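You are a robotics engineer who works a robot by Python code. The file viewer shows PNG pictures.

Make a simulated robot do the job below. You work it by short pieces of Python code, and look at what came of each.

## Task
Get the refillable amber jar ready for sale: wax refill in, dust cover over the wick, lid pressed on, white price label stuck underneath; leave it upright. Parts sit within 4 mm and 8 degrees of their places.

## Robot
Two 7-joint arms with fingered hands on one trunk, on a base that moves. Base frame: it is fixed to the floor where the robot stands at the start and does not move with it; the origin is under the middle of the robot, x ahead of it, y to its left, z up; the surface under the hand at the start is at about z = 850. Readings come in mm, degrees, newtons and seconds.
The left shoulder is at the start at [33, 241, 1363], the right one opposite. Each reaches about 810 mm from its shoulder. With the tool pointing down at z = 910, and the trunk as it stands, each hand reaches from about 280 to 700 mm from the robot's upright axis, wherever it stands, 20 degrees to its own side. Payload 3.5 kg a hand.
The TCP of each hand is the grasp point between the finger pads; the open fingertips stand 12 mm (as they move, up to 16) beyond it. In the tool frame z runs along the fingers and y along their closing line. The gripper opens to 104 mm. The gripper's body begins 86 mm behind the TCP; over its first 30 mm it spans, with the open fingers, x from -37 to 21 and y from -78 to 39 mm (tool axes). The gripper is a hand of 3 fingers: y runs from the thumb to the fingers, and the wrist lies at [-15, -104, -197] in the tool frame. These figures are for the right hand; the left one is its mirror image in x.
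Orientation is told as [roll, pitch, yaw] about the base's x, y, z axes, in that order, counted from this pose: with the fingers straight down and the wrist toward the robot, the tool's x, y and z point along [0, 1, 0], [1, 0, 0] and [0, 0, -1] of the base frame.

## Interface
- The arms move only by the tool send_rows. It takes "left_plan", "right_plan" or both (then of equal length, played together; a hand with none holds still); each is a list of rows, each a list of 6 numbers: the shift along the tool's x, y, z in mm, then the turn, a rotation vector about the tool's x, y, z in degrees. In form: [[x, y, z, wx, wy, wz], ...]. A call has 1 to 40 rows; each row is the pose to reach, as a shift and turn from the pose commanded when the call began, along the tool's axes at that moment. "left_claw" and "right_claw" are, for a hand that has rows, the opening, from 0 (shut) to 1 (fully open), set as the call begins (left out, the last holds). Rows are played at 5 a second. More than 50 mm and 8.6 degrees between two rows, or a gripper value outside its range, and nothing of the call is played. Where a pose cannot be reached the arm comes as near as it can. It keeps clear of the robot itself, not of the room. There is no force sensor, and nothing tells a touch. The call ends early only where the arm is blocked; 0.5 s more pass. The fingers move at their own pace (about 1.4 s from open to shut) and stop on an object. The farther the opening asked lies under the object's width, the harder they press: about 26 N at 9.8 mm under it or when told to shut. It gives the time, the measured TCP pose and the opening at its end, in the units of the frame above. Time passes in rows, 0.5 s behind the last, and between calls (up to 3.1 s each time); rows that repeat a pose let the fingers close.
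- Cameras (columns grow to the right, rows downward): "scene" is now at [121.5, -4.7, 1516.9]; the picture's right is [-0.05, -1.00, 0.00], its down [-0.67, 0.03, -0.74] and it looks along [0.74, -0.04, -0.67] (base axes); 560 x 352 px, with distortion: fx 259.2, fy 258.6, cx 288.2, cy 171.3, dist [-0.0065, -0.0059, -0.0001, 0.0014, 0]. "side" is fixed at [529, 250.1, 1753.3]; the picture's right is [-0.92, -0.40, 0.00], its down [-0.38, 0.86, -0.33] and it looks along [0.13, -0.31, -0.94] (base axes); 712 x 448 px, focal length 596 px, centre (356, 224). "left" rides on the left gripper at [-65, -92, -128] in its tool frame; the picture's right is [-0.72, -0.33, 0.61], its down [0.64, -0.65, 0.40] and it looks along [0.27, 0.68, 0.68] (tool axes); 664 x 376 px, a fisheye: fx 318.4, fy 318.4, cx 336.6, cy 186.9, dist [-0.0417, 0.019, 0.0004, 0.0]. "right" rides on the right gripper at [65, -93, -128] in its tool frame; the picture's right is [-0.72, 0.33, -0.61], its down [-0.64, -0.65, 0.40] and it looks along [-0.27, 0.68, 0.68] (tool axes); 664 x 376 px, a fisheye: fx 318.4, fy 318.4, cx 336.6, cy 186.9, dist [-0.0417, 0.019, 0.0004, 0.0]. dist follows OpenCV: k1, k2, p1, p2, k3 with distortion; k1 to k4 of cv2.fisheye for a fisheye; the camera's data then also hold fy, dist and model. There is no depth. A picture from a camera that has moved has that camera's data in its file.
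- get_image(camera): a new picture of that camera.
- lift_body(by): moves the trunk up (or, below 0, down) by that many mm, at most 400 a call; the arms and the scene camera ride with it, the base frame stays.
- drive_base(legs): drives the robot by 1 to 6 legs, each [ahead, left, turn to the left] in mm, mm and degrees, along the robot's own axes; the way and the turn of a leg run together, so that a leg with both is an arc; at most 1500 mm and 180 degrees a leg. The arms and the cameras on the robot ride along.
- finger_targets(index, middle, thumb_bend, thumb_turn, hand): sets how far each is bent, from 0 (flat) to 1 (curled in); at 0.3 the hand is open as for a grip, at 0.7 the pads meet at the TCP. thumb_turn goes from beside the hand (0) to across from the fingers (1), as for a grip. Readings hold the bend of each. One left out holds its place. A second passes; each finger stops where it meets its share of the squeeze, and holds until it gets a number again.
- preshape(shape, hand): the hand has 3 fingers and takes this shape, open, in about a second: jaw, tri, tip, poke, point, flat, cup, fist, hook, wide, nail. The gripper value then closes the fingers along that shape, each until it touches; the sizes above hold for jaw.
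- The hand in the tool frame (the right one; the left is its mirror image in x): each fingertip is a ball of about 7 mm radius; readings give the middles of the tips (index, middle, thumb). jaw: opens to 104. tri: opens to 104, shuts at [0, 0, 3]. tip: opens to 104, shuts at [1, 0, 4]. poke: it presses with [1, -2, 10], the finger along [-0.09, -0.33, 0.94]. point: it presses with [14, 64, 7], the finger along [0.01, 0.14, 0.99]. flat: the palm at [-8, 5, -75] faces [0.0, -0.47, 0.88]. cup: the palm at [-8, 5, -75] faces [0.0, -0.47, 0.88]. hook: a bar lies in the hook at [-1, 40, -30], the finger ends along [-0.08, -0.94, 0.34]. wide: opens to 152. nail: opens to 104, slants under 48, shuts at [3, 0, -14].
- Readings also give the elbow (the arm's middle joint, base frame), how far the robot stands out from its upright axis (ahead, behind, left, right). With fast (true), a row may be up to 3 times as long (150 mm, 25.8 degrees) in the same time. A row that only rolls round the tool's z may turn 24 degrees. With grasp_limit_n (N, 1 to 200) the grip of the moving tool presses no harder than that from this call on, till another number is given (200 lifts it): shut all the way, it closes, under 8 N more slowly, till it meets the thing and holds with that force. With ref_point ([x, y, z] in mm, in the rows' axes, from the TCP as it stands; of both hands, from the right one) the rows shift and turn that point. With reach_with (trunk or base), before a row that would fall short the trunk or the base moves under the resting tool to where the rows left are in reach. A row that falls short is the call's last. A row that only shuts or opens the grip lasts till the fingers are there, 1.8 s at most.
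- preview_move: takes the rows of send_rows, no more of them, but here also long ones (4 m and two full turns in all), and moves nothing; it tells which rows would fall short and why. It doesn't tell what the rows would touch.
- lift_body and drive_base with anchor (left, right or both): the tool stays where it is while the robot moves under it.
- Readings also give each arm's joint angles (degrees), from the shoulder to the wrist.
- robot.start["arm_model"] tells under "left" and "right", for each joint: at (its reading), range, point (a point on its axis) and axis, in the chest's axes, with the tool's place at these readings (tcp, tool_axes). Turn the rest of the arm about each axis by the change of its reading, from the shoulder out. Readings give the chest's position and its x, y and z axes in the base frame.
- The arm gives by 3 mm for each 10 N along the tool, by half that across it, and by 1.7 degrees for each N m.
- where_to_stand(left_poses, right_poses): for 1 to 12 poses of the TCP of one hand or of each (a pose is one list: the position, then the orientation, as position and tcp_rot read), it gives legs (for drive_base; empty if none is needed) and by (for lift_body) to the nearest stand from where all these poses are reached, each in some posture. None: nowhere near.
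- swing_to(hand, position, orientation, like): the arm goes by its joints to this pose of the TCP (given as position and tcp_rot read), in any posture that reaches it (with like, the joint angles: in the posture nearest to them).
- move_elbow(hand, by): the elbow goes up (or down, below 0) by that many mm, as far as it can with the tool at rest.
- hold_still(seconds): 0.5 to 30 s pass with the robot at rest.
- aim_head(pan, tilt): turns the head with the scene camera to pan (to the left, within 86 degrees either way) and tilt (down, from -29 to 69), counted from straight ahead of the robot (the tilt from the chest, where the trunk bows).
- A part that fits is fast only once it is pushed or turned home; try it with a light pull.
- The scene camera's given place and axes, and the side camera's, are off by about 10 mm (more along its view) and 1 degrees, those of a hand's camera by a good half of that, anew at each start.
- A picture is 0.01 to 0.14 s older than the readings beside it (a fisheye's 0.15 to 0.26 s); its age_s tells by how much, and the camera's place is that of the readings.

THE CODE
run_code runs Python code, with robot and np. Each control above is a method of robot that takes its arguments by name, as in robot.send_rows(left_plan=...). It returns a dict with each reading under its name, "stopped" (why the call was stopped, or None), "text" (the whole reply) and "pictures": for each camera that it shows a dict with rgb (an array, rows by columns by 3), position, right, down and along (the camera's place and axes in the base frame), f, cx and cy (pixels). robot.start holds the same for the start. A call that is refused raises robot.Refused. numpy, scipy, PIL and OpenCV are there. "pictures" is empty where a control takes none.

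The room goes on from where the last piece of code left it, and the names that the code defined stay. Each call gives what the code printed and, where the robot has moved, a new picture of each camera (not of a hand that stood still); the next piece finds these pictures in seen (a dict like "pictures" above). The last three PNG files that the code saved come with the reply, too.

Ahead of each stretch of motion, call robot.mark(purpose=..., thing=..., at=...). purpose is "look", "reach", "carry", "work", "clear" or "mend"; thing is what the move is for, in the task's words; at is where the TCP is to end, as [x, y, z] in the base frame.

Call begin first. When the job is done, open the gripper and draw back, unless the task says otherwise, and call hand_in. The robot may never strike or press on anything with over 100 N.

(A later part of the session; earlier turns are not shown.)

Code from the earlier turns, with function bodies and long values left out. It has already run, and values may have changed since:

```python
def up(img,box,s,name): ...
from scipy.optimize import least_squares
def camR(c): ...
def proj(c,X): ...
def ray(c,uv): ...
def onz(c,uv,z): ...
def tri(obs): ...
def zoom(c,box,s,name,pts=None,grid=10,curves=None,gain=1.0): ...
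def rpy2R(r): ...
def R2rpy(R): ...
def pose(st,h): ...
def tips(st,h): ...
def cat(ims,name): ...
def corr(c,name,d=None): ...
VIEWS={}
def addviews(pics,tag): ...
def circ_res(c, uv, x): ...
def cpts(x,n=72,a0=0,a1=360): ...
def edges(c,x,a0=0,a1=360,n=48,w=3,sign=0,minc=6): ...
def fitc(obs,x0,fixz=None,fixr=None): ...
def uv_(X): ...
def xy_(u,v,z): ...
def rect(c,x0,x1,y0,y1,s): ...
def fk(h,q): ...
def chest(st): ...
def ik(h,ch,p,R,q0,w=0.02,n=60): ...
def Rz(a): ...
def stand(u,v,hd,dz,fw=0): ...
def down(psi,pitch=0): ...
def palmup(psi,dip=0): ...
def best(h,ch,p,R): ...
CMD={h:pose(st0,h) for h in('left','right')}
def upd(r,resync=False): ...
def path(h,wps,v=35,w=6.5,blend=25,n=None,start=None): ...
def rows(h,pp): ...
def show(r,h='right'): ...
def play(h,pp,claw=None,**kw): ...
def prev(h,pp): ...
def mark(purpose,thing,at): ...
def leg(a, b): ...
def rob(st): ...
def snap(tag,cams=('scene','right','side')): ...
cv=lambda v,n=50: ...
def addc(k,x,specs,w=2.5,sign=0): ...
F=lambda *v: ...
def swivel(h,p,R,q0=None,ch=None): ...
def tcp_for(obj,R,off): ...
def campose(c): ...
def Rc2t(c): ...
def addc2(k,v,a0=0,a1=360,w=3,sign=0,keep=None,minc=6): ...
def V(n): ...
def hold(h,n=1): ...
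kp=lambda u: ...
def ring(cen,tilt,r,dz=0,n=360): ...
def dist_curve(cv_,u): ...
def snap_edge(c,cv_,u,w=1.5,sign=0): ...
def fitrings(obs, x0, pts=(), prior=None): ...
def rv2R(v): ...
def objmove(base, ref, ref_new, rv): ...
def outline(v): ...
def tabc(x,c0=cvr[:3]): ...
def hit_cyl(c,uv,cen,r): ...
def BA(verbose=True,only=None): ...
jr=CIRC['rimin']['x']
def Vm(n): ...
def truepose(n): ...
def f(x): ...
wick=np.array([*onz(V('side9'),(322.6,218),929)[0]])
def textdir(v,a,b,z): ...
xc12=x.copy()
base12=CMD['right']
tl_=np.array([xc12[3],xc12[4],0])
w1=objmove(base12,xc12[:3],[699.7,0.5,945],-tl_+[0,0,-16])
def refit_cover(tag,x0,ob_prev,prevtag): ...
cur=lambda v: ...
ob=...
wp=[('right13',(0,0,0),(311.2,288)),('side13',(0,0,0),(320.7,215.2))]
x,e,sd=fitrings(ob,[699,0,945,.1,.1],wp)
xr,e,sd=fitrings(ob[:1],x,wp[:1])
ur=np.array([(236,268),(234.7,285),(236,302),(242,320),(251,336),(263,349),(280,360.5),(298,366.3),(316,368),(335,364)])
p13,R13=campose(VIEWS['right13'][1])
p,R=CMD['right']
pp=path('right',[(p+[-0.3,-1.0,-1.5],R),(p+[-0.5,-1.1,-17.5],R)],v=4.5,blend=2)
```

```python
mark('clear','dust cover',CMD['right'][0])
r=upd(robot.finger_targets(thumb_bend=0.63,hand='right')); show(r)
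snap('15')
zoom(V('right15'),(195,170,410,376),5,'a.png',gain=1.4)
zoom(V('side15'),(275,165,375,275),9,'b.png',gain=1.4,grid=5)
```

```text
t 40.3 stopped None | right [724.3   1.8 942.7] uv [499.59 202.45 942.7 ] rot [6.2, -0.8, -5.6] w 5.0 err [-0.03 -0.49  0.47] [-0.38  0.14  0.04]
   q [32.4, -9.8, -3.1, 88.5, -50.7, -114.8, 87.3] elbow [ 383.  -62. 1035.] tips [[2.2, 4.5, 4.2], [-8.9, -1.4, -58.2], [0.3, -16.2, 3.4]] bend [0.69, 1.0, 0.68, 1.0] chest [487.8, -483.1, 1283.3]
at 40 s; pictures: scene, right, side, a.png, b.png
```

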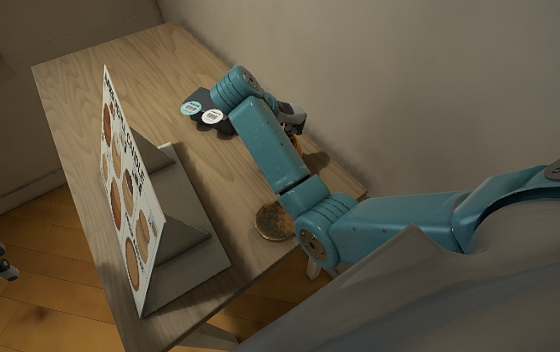

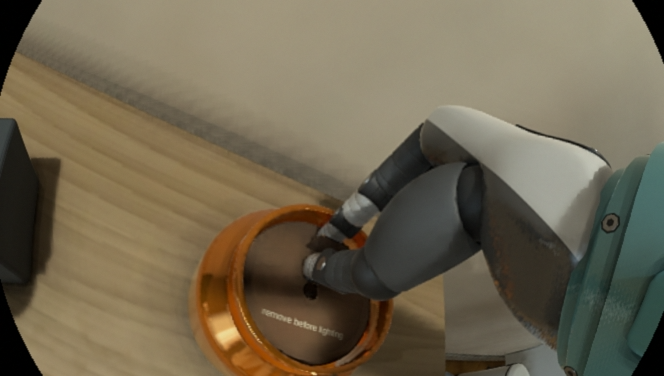

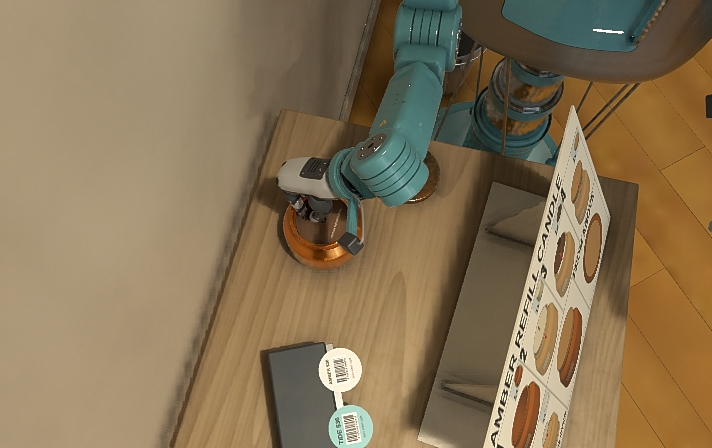

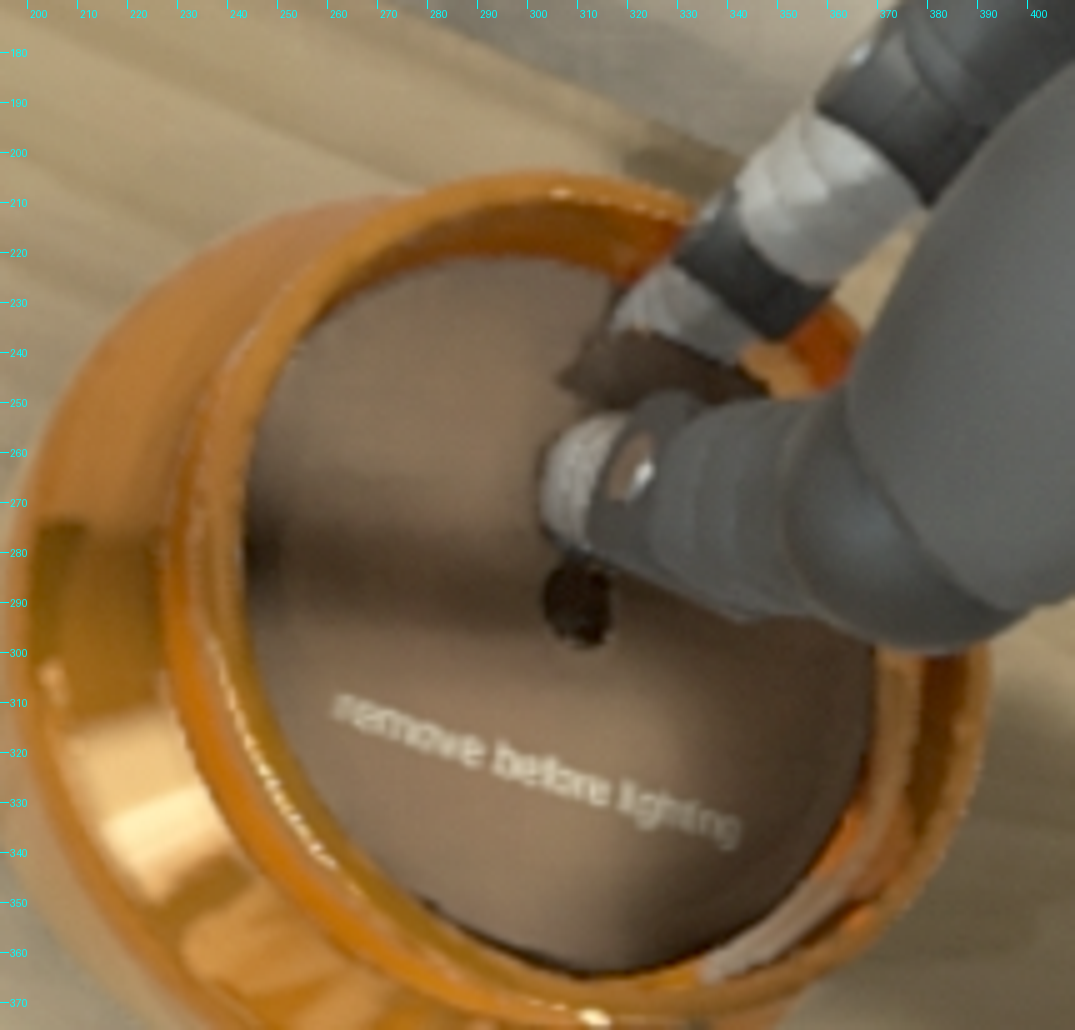

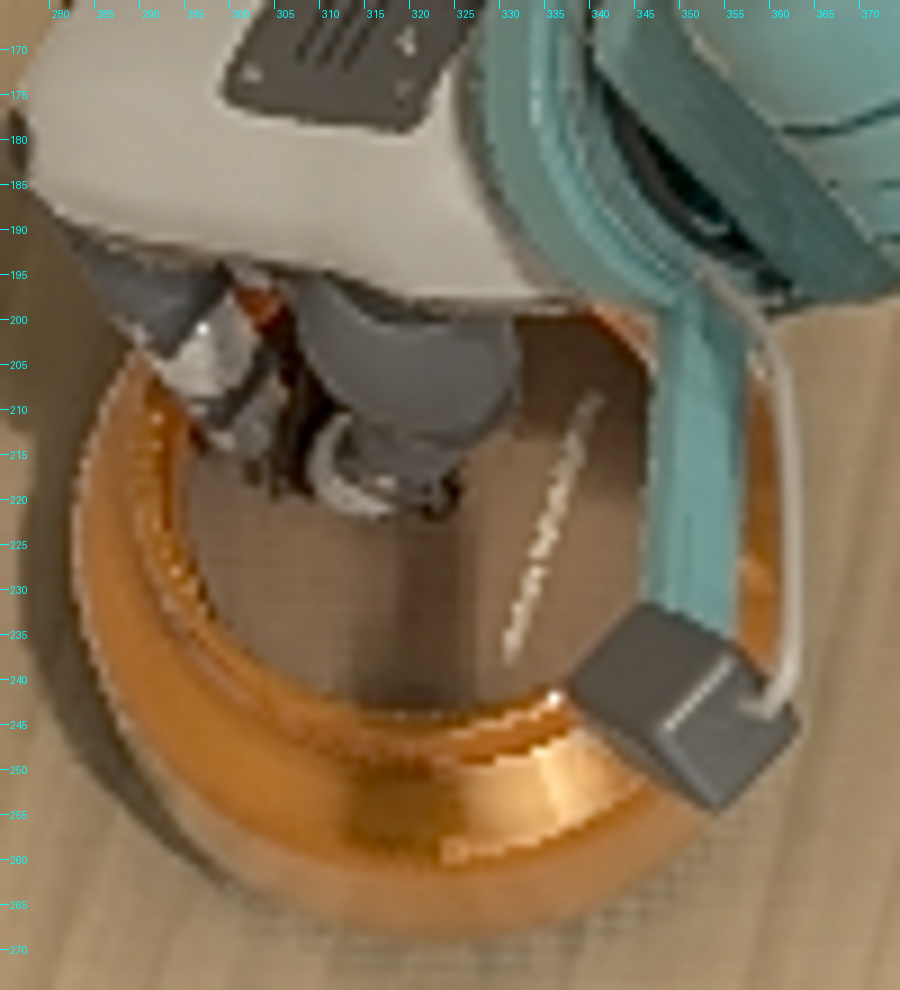

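```python
p,R=CMD['right']; d=R[:,1]*[1,1,0]
pp=[(p+d*1.5+[0,0,.2],R),(p+d*3+[0,0,.8],R),(p+d*3+[0,0,.8],R)]
mark('clear','dust cover',pp[-1][0]); r=play('right',pp)
snap('16')
zoom(V('right16'),(195,170,410,376),5,'a.png',gain=1.4)
zoom(V('side16'),(275,165,375,275),9,'b.png',gain=1.4,grid=5)
```

```text
t 41.2 stopped None | right [726.4   1.9 942.2] uv [501.67 202.17 942.2 ] rot [6.2, -0.8, -5.6] w 3.7 err [-0.92 -0.1  -0.83] [-0.38  0.14  0.04]
   q [32.4, -9.6, -2.9, 88.8, -50.6, -114.9, 86.9] elbow [ 384.  -62. 1029.] tips [[1.7, 3.3, 3.1], [-8.9, -1.4, -58.2], [-1.4, -15.8, 2.2]] bend [0.7, 1.0, 0.66, 1.0] chest [487.8, -483.1, 1283.3]
at 41 s; pictures: scene, side, a.png, b.png
```

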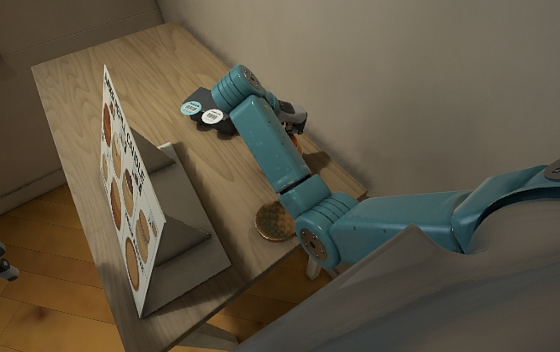

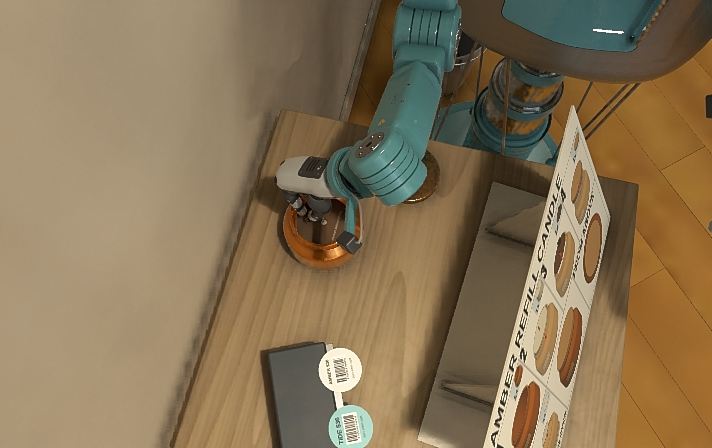

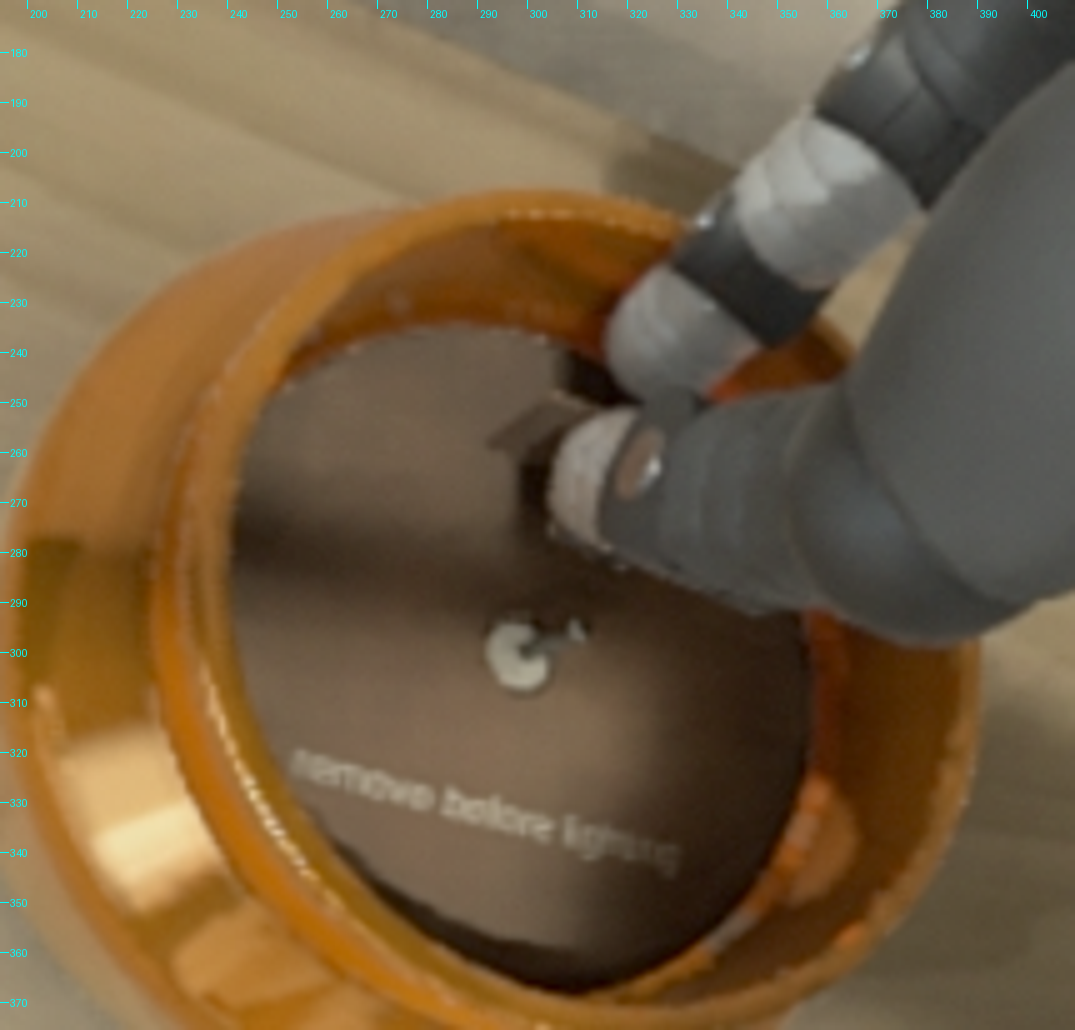

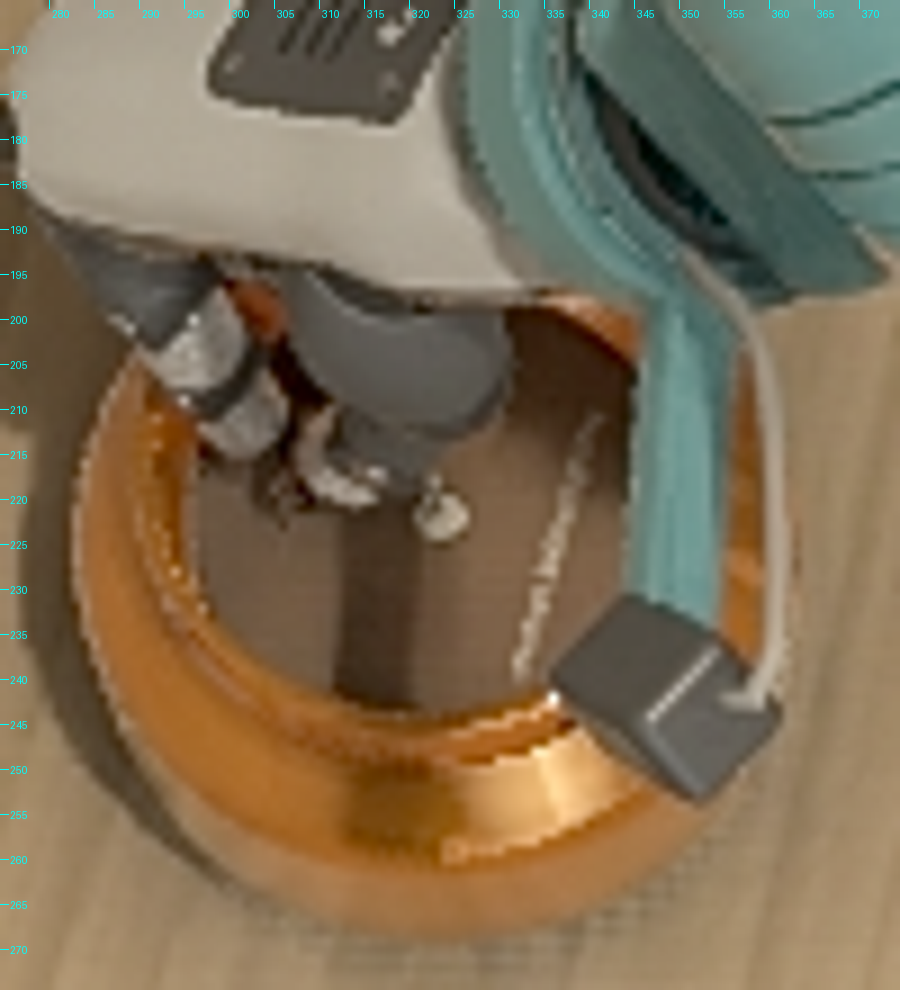

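```python
print('cover hole',onz(V('side16'),(323.6,222),914.5),'bearing',textdir('side16',(332,239.5),(341,210.5),914.5),'jar',outline('side16'))
ld=np.array([618.8,-150.4,862,49.3])
def sil(v,cen,r,zs,n=90): return [proj(V(v),cpts([cen[0],cen[1],z,r],n)) for z in zs]
ims=[zoom(V('right4'),(0,135,155,320),5,None,gain=1.3,curves=sil('right4',ld,49.3,(861,848.5))),zoom(V('side0'),(368,135,448,212),9,None,gain=1.3,curves=sil('side0',ld,49.3,(861,848.5),60))]
cat(ims,'a.png')
cat([zoom(V('left1'),(608,75,664,142),9,None,gain=1.3,curves=sil('left1',ld,49.3,(861,848.5),50)),zoom(V('scene2'),(268,158,315,200),13,None,gain=1.3,curves=sil('scene2',ld,49.3,(861,848.5),40)),zoom(V('right2'),(195,272,282,362),7,None,gain=1.3,curves=sil('right2',ld,49.3,(861,848.5),50))],'b.png')
```

```text
cover hole [[697.38   0.24 914.5 ]] bearing 8.285068493116768 jar (array([699.24,   0.92, 868.  ,  59.5 ]), np.float64(0.6326507885565684))
at 41 s; pictures: a.png, b.png
```

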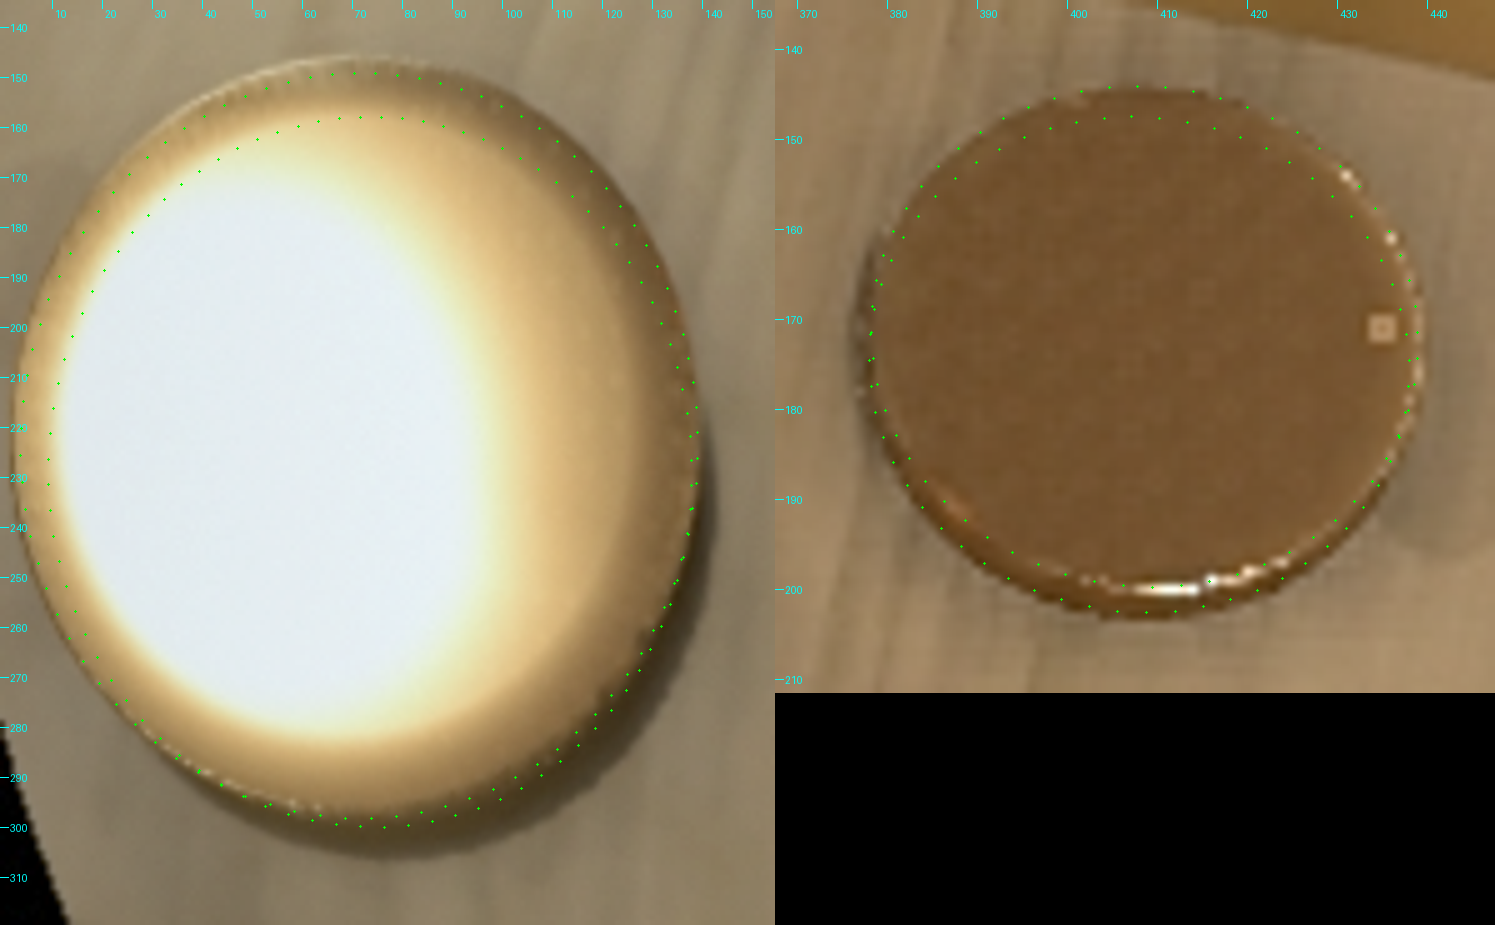

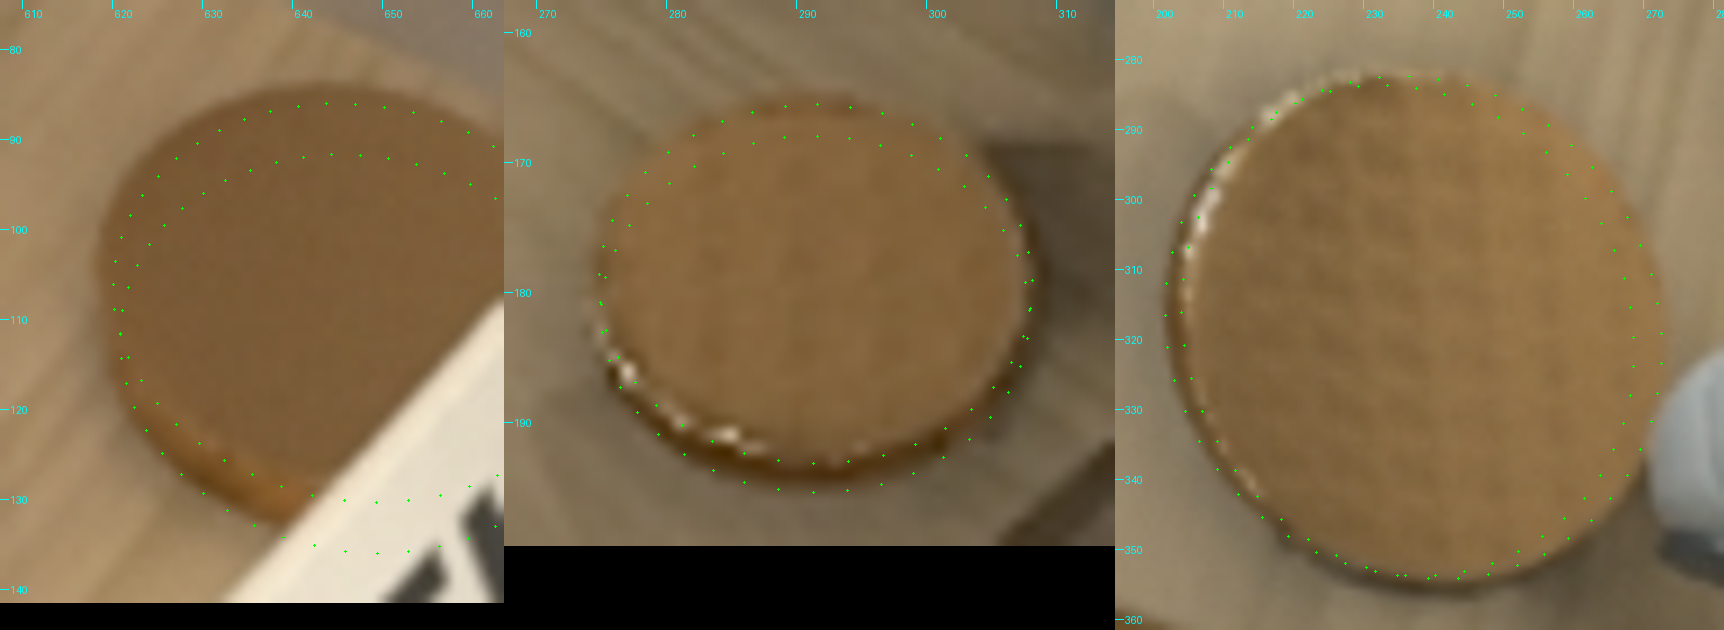

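```python
ld=np.array([618.2,-149.3,862,49.7])
Rl=down(85); p,R=CMD['right']
ph=tcp_for([ld[0],ld[1],895],Rl,[-1.2,0,0])
pp=path('right',[(p+[0,0,34],R),((p+ph)/2*[1,1,0]+[-8,0,975],down(42)),(ph+[12,16,45],down(78)),(ph,Rl)],v=35,w=7.5,blend=22)
for q_,R_ in pp: print(q_.round(0),end=' ')
r=prev('right',pp)
if 'fall short' not in r['text']:
    mark('reach','lid',ph); r=play('right',pp)
    r=upd(robot.preshape(shape='wide',hand='right')); show(r)
```

```text
[727.   2. 954.] [725.  -0. 975.] [717. -10. 977.] [710. -19. 976.] [702. -29. 976.] [694. -38. 976.] [686. -48. 976.] [678. -57. 975.] [670. -67. 975.] [662. -77. 973.] [655. -89. 966.] [ 648. -101.  959.] [ 641. -113.  952.] [ 634. -125.  945.] [ 625. -138.  926.] [ 620. -146.  905.] [ 617. -149.  895.] 17 every row is in reach
right fingertips at the last pose, as now bent (base frame): [[614.0, -147.0, 891.0], [625.0, -150.0, 954.0], [619.0, -165.0, 892.0]]
t 45.0 stopped None | right [ 616.  -149.8  893.7] uv [365.79  72.8  893.7 ] rot [0.1, 0.0, 95.4] w 4.3 err [-1.01 -0.39 -1.3 ] [-0.01  0.1   0.04]
   q [-5.7, 17.1, -26.1, 133.7, -8.0, -84.9, 30.4] elbow [ 493. -264.  993.] tips [[1.7, 3.3, 3.1], [-8.9, -1.4, -58.2], [-0.2, -15.7, 3.6]] bend [0.7, 1.0, 0.66, 1.0] chest [487.4, -481.9, 1284.7]
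t 45.9 stopped None | right [ 616.2 -149.4  894. ] uv [366.06  73.15 894.  ] rot [0.1, 0.0, 95.3] w 144.1 err [-0.81  0.01 -1.  ] [-0.01  0.1  -0.06]
   q [-5.6, 17.1, -26.1, 133.8, -7.9, -85.0, 30.4] elbow [ 493. -264.  993.] tips [[5.1, 78.9, -10.8], [-10.9, 76.1, -9.9], [-1.3, -80.2, -10.7]] bend [0.17, 0.21, 0.0, 1.0] chest [487.4, -481.8, 1284.6]
at 46 s; pictures: scene, right, side
```

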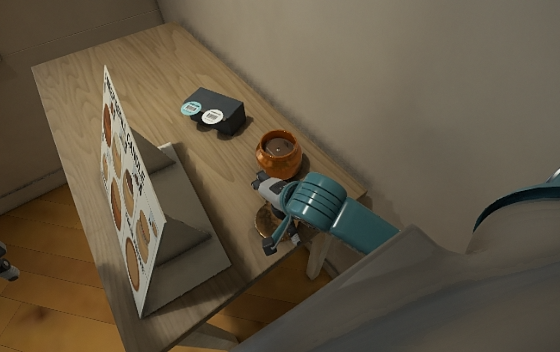

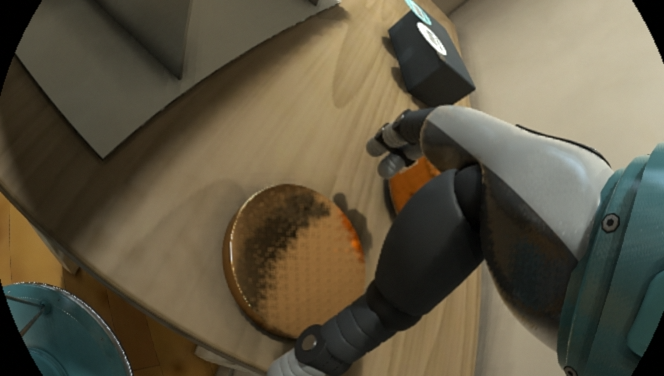

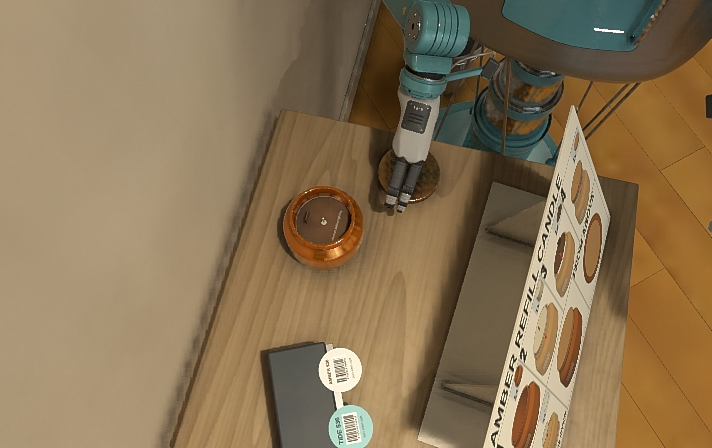

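```python
snap('17'); c=V('right17'); p17,R17=campose(VIEWS['right17'][1]); print(p17,CMD['right'][0])
zoom(c,(210,170,385,355),6,'a.png',gain=1.4,curves=sil('right17',ld,49.7,(861,849),80))
u=edges(V('side17'),jr,n=60,w=1.5,sign=1); print('rim',*fitc([(V('side17'),u)],jr,fixz=jr[2]),outline('side17'),outline('side0'))
cat([zoom(V('side17'),(278,180,368,274),9,None,gain=1.3,grid=5,curves=[proj(V('side17'),cpts(jr,40))]),zoom(V('scene17'),(250,122,306,184),13,None,gain=1.3,grid=5,curves=[proj(V('scene17'),cpts(jr,40))])],'b.png')
```

```text
[ 615.95 -149.99  894.75] [ 617.01 -149.41  895.  ]
rim [698.96   0.02 940.29  42.87] 0.5319718552500604 (array([699.22,   0.97, 868.  ,  59.5 ]), np.float64(0.6336144433635172)) (array([699.24,   1.65, 868.  ,  59.5 ]), np.float64(0.6134069532680373))
at 46 s; pictures: a.png, b.png
```

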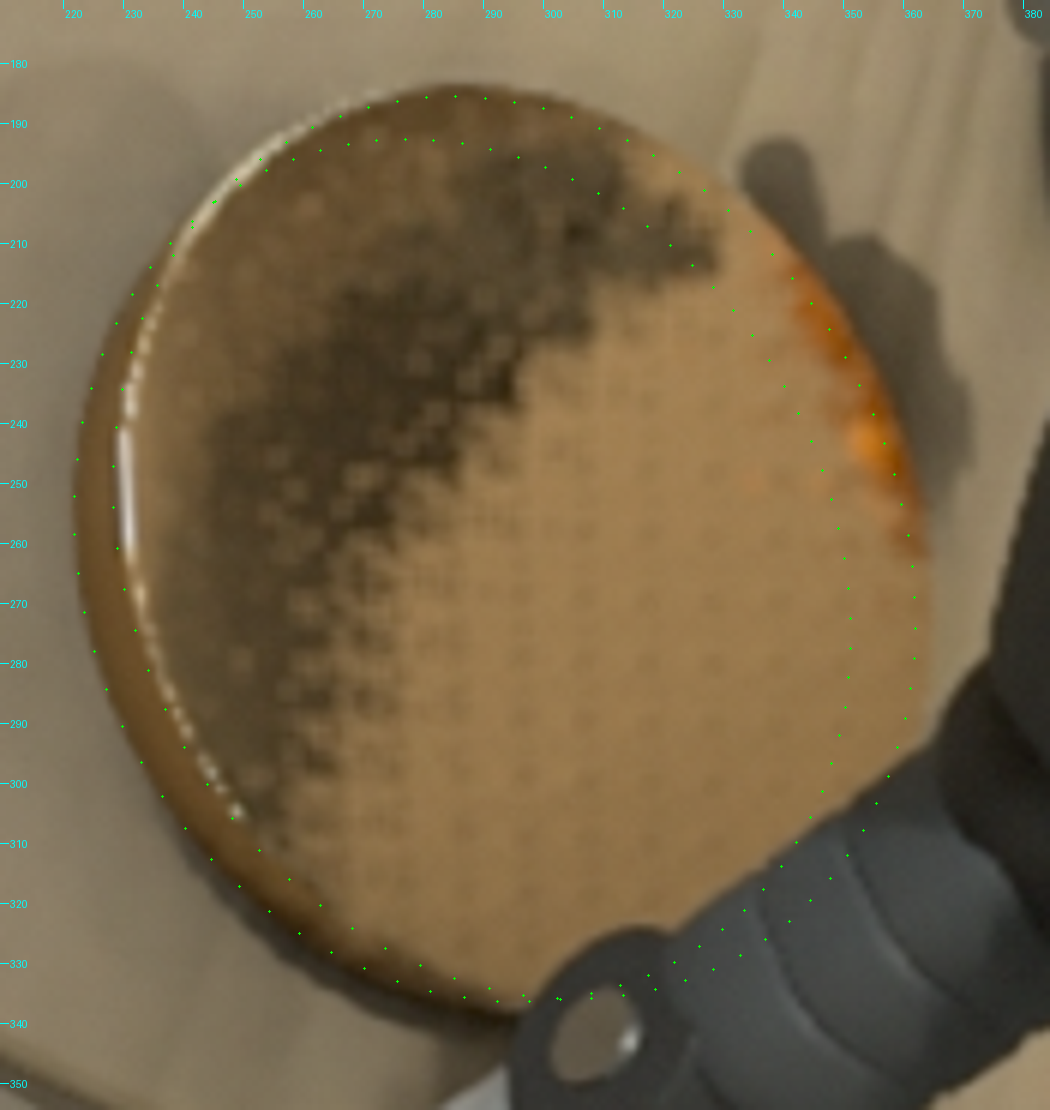

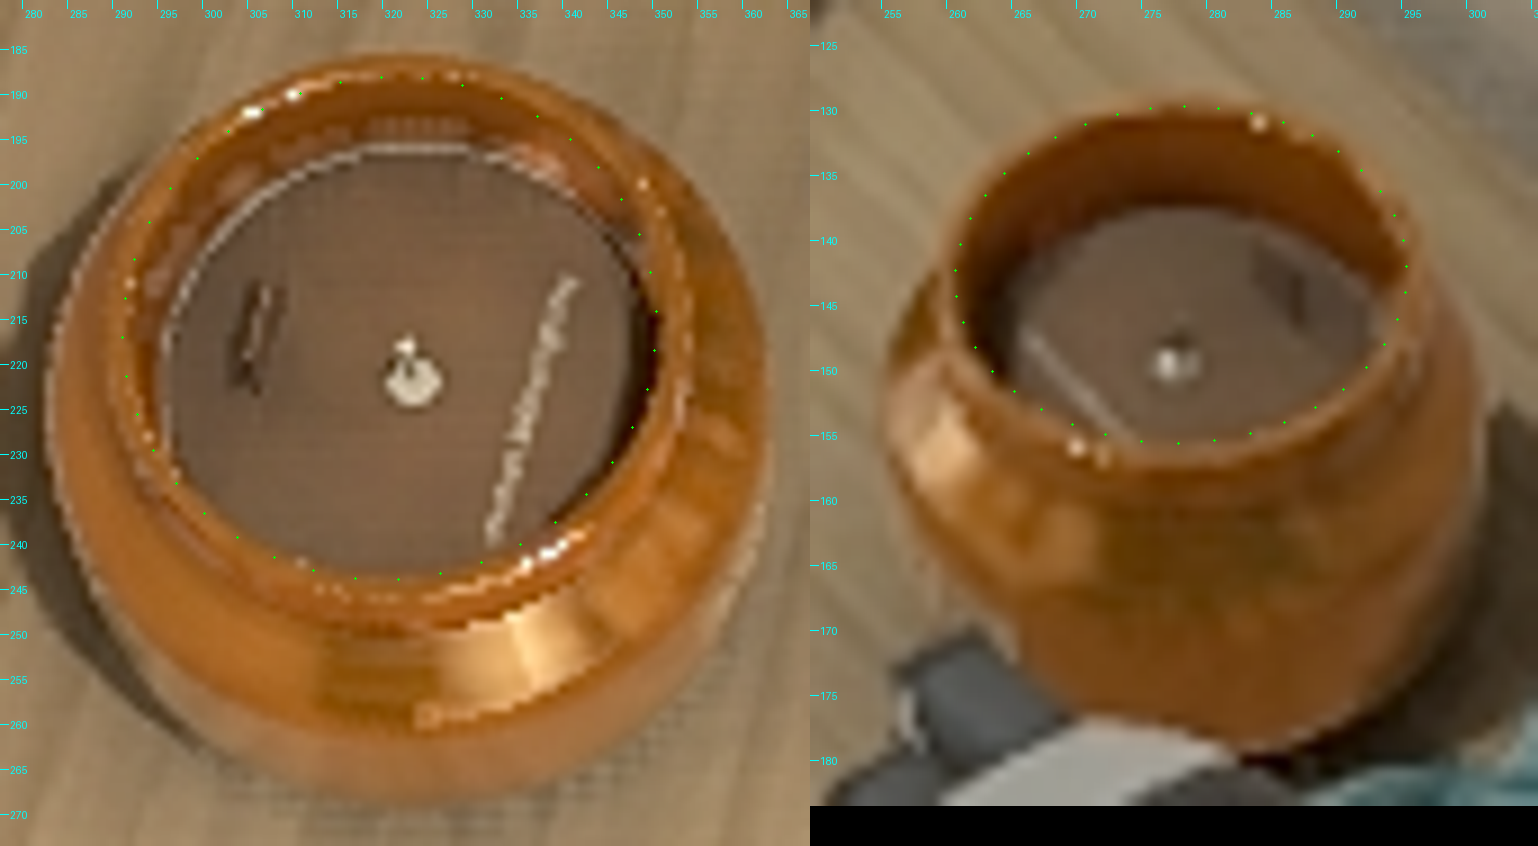

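```python
far=np.array([(270,185.3),(285,183.4),(300,185),(315,190.5),(329,199.5),(341,211),(351,225),(359,241),(363.5,258),(365.3,275)])
near=np.array([(226,226),(222.5,240),(221.6,256),(223,273),(228,290),(236,305),(247,319),(260,330),(277,337)])
def f(x): return np.concatenate([circ_res(c,far,[x[0],x[1],x[2],49.7]),circ_res(c,near,[x[0],x[1],849.3,49.7])])
s=least_squares(f,[618,-149,862]); print(s.x,s.fun.round(1)); ld=np.array([*s.x,49.7])
jr=np.array([699.5,0.1,940.2,42.8])
pg=tcp_for([ld[0],ld[1],861.3],Rl,[-1.2,0,0])+(CMD['right'][0]-p17)
mark('reach','lid',pg); r=play('right',path('right',[(pg,Rl)],v=10),claw=0.74)
```

```text
[ 618.02 -150.91  865.59] [-1.2 -0.7 -0.5 -0.3 -0.1  0.2  0.4  0.3  0.6  0.2 -0.7  0.5  1.4  1.1  0.6  0.3 -0.6 -1.5 -1.2]
t 47.8 stopped None | right [ 617.5 -149.8  863. ] uv [367.27  72.53 863.  ] rot [0.1, 0.0, 95.3] w 114.7 err [-0.38  0.64  1.45] [-0.01  0.1  -0.06]
   q [-7.4, 18.3, -26.8, 128.9, -8.9, -78.3, 32.6] elbow [ 499. -273.  992.] tips [[5.9, 62.3, -0.4], [-10.9, 64.0, 1.7], [0.1, -63.4, -1.4]] bend [0.3, 0.28, 0.2, 0.98] chest [488.5, -481.5, 1283.3]
at 48 s; pictures: scene, right, side
```

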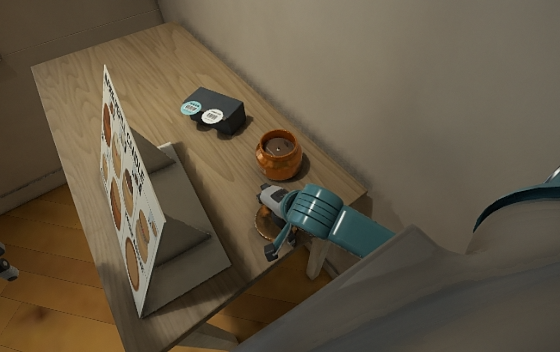

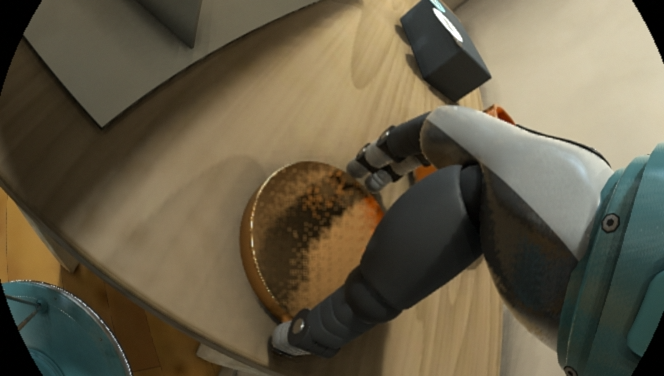

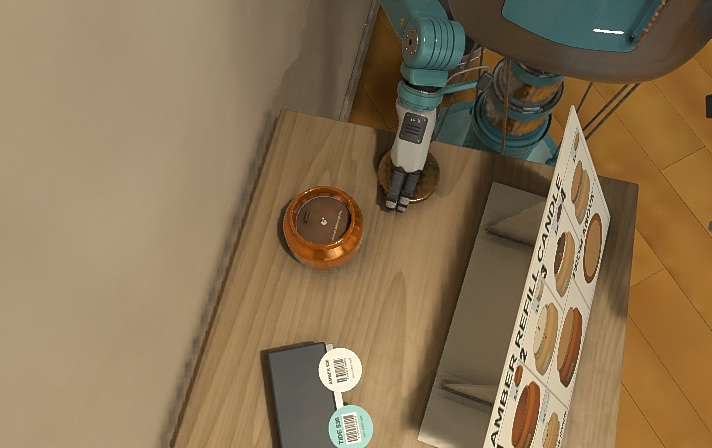

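```python
snap('18'); p18,R18=campose(VIEWS['right18'][1]); print(p18)
p,R=CMD['right']; pg=p+[0.3,0.6,-2.2]
mark('reach','lid',pg)
r=play('right',[(pg,R)]*4,claw=0.5,grasp_limit_n=10)
snap('19'); p19,R19=campose(VIEWS['right19'][1]); print(p19)
tp=p19+np.array(r['right_fingertips'])@R19.T; print(tp)
zoom(V('right19'),(225,130,410,365),5,'a.png',gain=1.4,curves=sil('right19',ld,49.7,(863,849),80),pts=proj(V('right19'),tp))
```

```text
[ 616.27 -150.27  861.61]
t 49.1 stopped None | right [ 616.6 -147.6  861.2] uv [366.78  74.85 861.2 ] rot [0.2, -0.3, 95.4] w 96.5 err [-1.58  2.24  1.85] [0.28 0.23 0.04]
   q [-7.4, 18.4, -26.7, 128.7, -8.8, -77.8, 32.6] elbow [ 501. -271.  992.] tips [[6.6, 55.0, 4.6], [-10.6, 53.0, 3.6], [-0.2, -57.5, 1.8]] bend [0.33, 0.35, 0.32, 0.97] chest [488.3, -481.4, 1283.4]
[ 616.58 -147.86  861.88]
[[ 604.85  -93.69  857.62]
 [ 622.16  -94.08  858.56]
 [ 622.16 -205.08  859.75]]
at 49 s; pictures: scene, right, side, a.png
```

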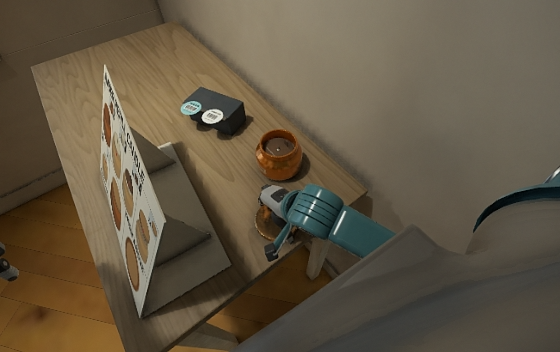

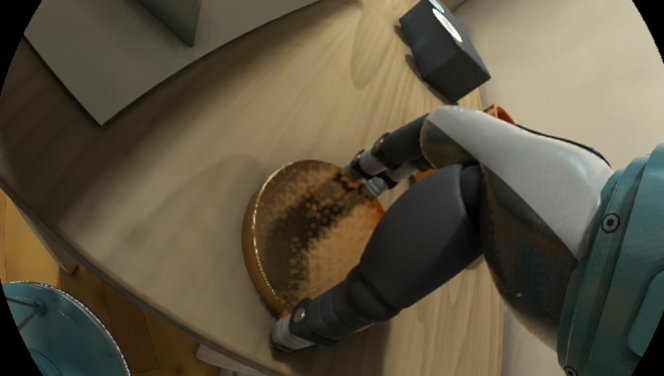

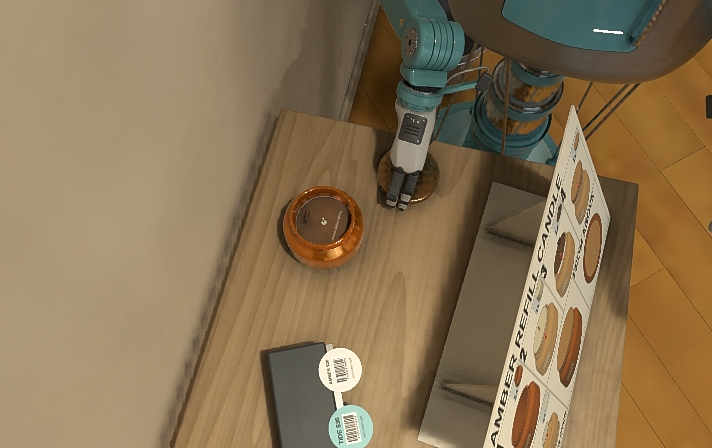

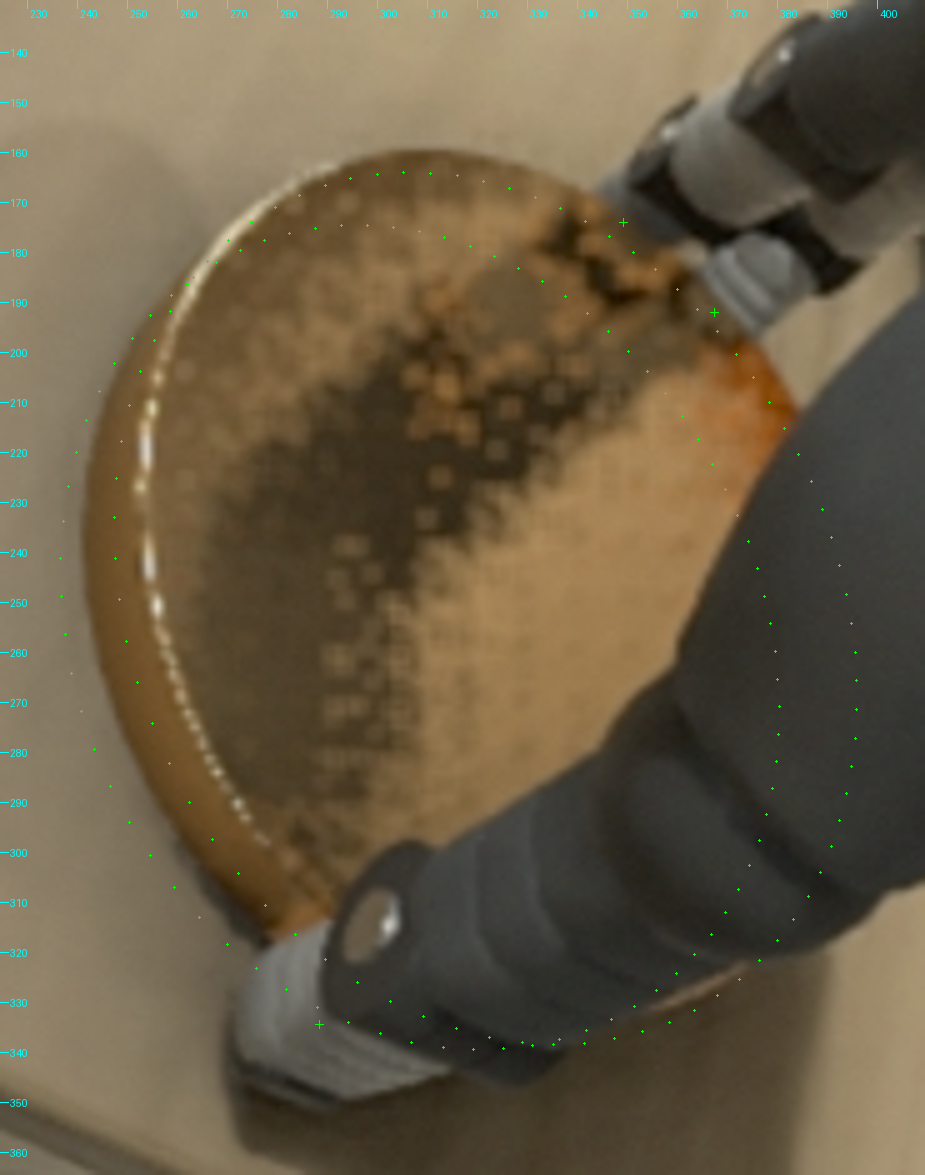

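```python
c=V('right19')
far=np.array([(290,162),(305,159.2),(320,160.3),(335,164.7),(378,202),(384,211)])
near=np.array([(247,201),(242.5,218),(241,237),(243,258),(248.5,277),(257,294),(267,307)])
def f(x): return np.concatenate([circ_res(c,far,[x[0],x[1],863.5,49.7]),circ_res(c,near,[x[0],x[1],850,49.7])])
s=least_squares(f,[618,-149]); print(s.x,s.fun.round(1))
offl=R19.T@(np.array([*s.x,850])-p19); print(offl)
pe=tcp_for([jr[0],jr[1],jr[2]+7],Rl,offl); p=CMD['right'][0]; d=(pe-p)*[1,1,0]; d/=np.linalg.norm(d)
pp=path('right',[(p+[0,0,45],Rl),(p+d*30+[0,0,112],Rl),(pe-d*25+[0,0,10],Rl),(pe,Rl)],v=28,blend=22)
for q_,R_ in pp: print((q_-pe).round(0),end=' ')
r=prev('right',pp)
if 'fall short' not in r['text']:
    mark('carry','lid',pe); r=play('right',pp)
    snap('20')
    zoom(V('right20'),(175,130,410,376),5,'a.png',gain=1.4,curves=[proj(V('right20'),cpts([jr[0],jr[1],jr[2]-1,47],70))])
    cat([zoom(V('side20'),(275,165,375,275),8,None,gain=1.4,grid=5),zoom(V('scene20'),(245,110,310,184),12,None,gain=1.4,grid=5)],'b.png')
```

```text
[ 617.11 -147.3 ] [-0.2 -0.1 -0.  -0.3 -0.3 -0.8 -1.   0.5  1.   0.6 -0.1 -0.8 -1. ]
[-0.6   0.44 11.88]
[ -81. -149.  -91.] [ -81. -149.  -74.] [ -79. -146.  -49.] [ -75. -138.  -25.] [ -69. -128.   -2.] [ -60. -111.   11.] [-48. -88.  11.] [-36. -66.  11.] [-24. -44.  10.] [-11. -21.   8.] [-4. -7.  3.] [0. 0. 0.] 12 every row is in reach
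right fingertips at the last pose, as now bent (base frame): [[687.0, 54.0, 955.0], [704.0, 54.0, 955.0], [704.0, -58.0, 957.0]]
t 52.0 stopped None | right [698.9  -2.  958. ] uv [473.92 203.28 958.  ] rot [0.0, -0.1, 95.4] w 96.5 err [-0.04 -1.61 -1.08] [0.1  0.01 0.04]
   q [19.8, 20.1, -9.0, 115.5, 15.2, -90.2, 16.2] elbow [ 533. -139. 1017.] tips [[5.6, 53.3, 4.2], [-10.6, 53.0, 3.6], [-1.2, -58.3, 1.5]] bend [0.33, 0.35, 0.32, 0.98] chest [488.5, -481.5, 1283.3]
at 52 s; pictures: scene, right, side, a.png, b.png
```

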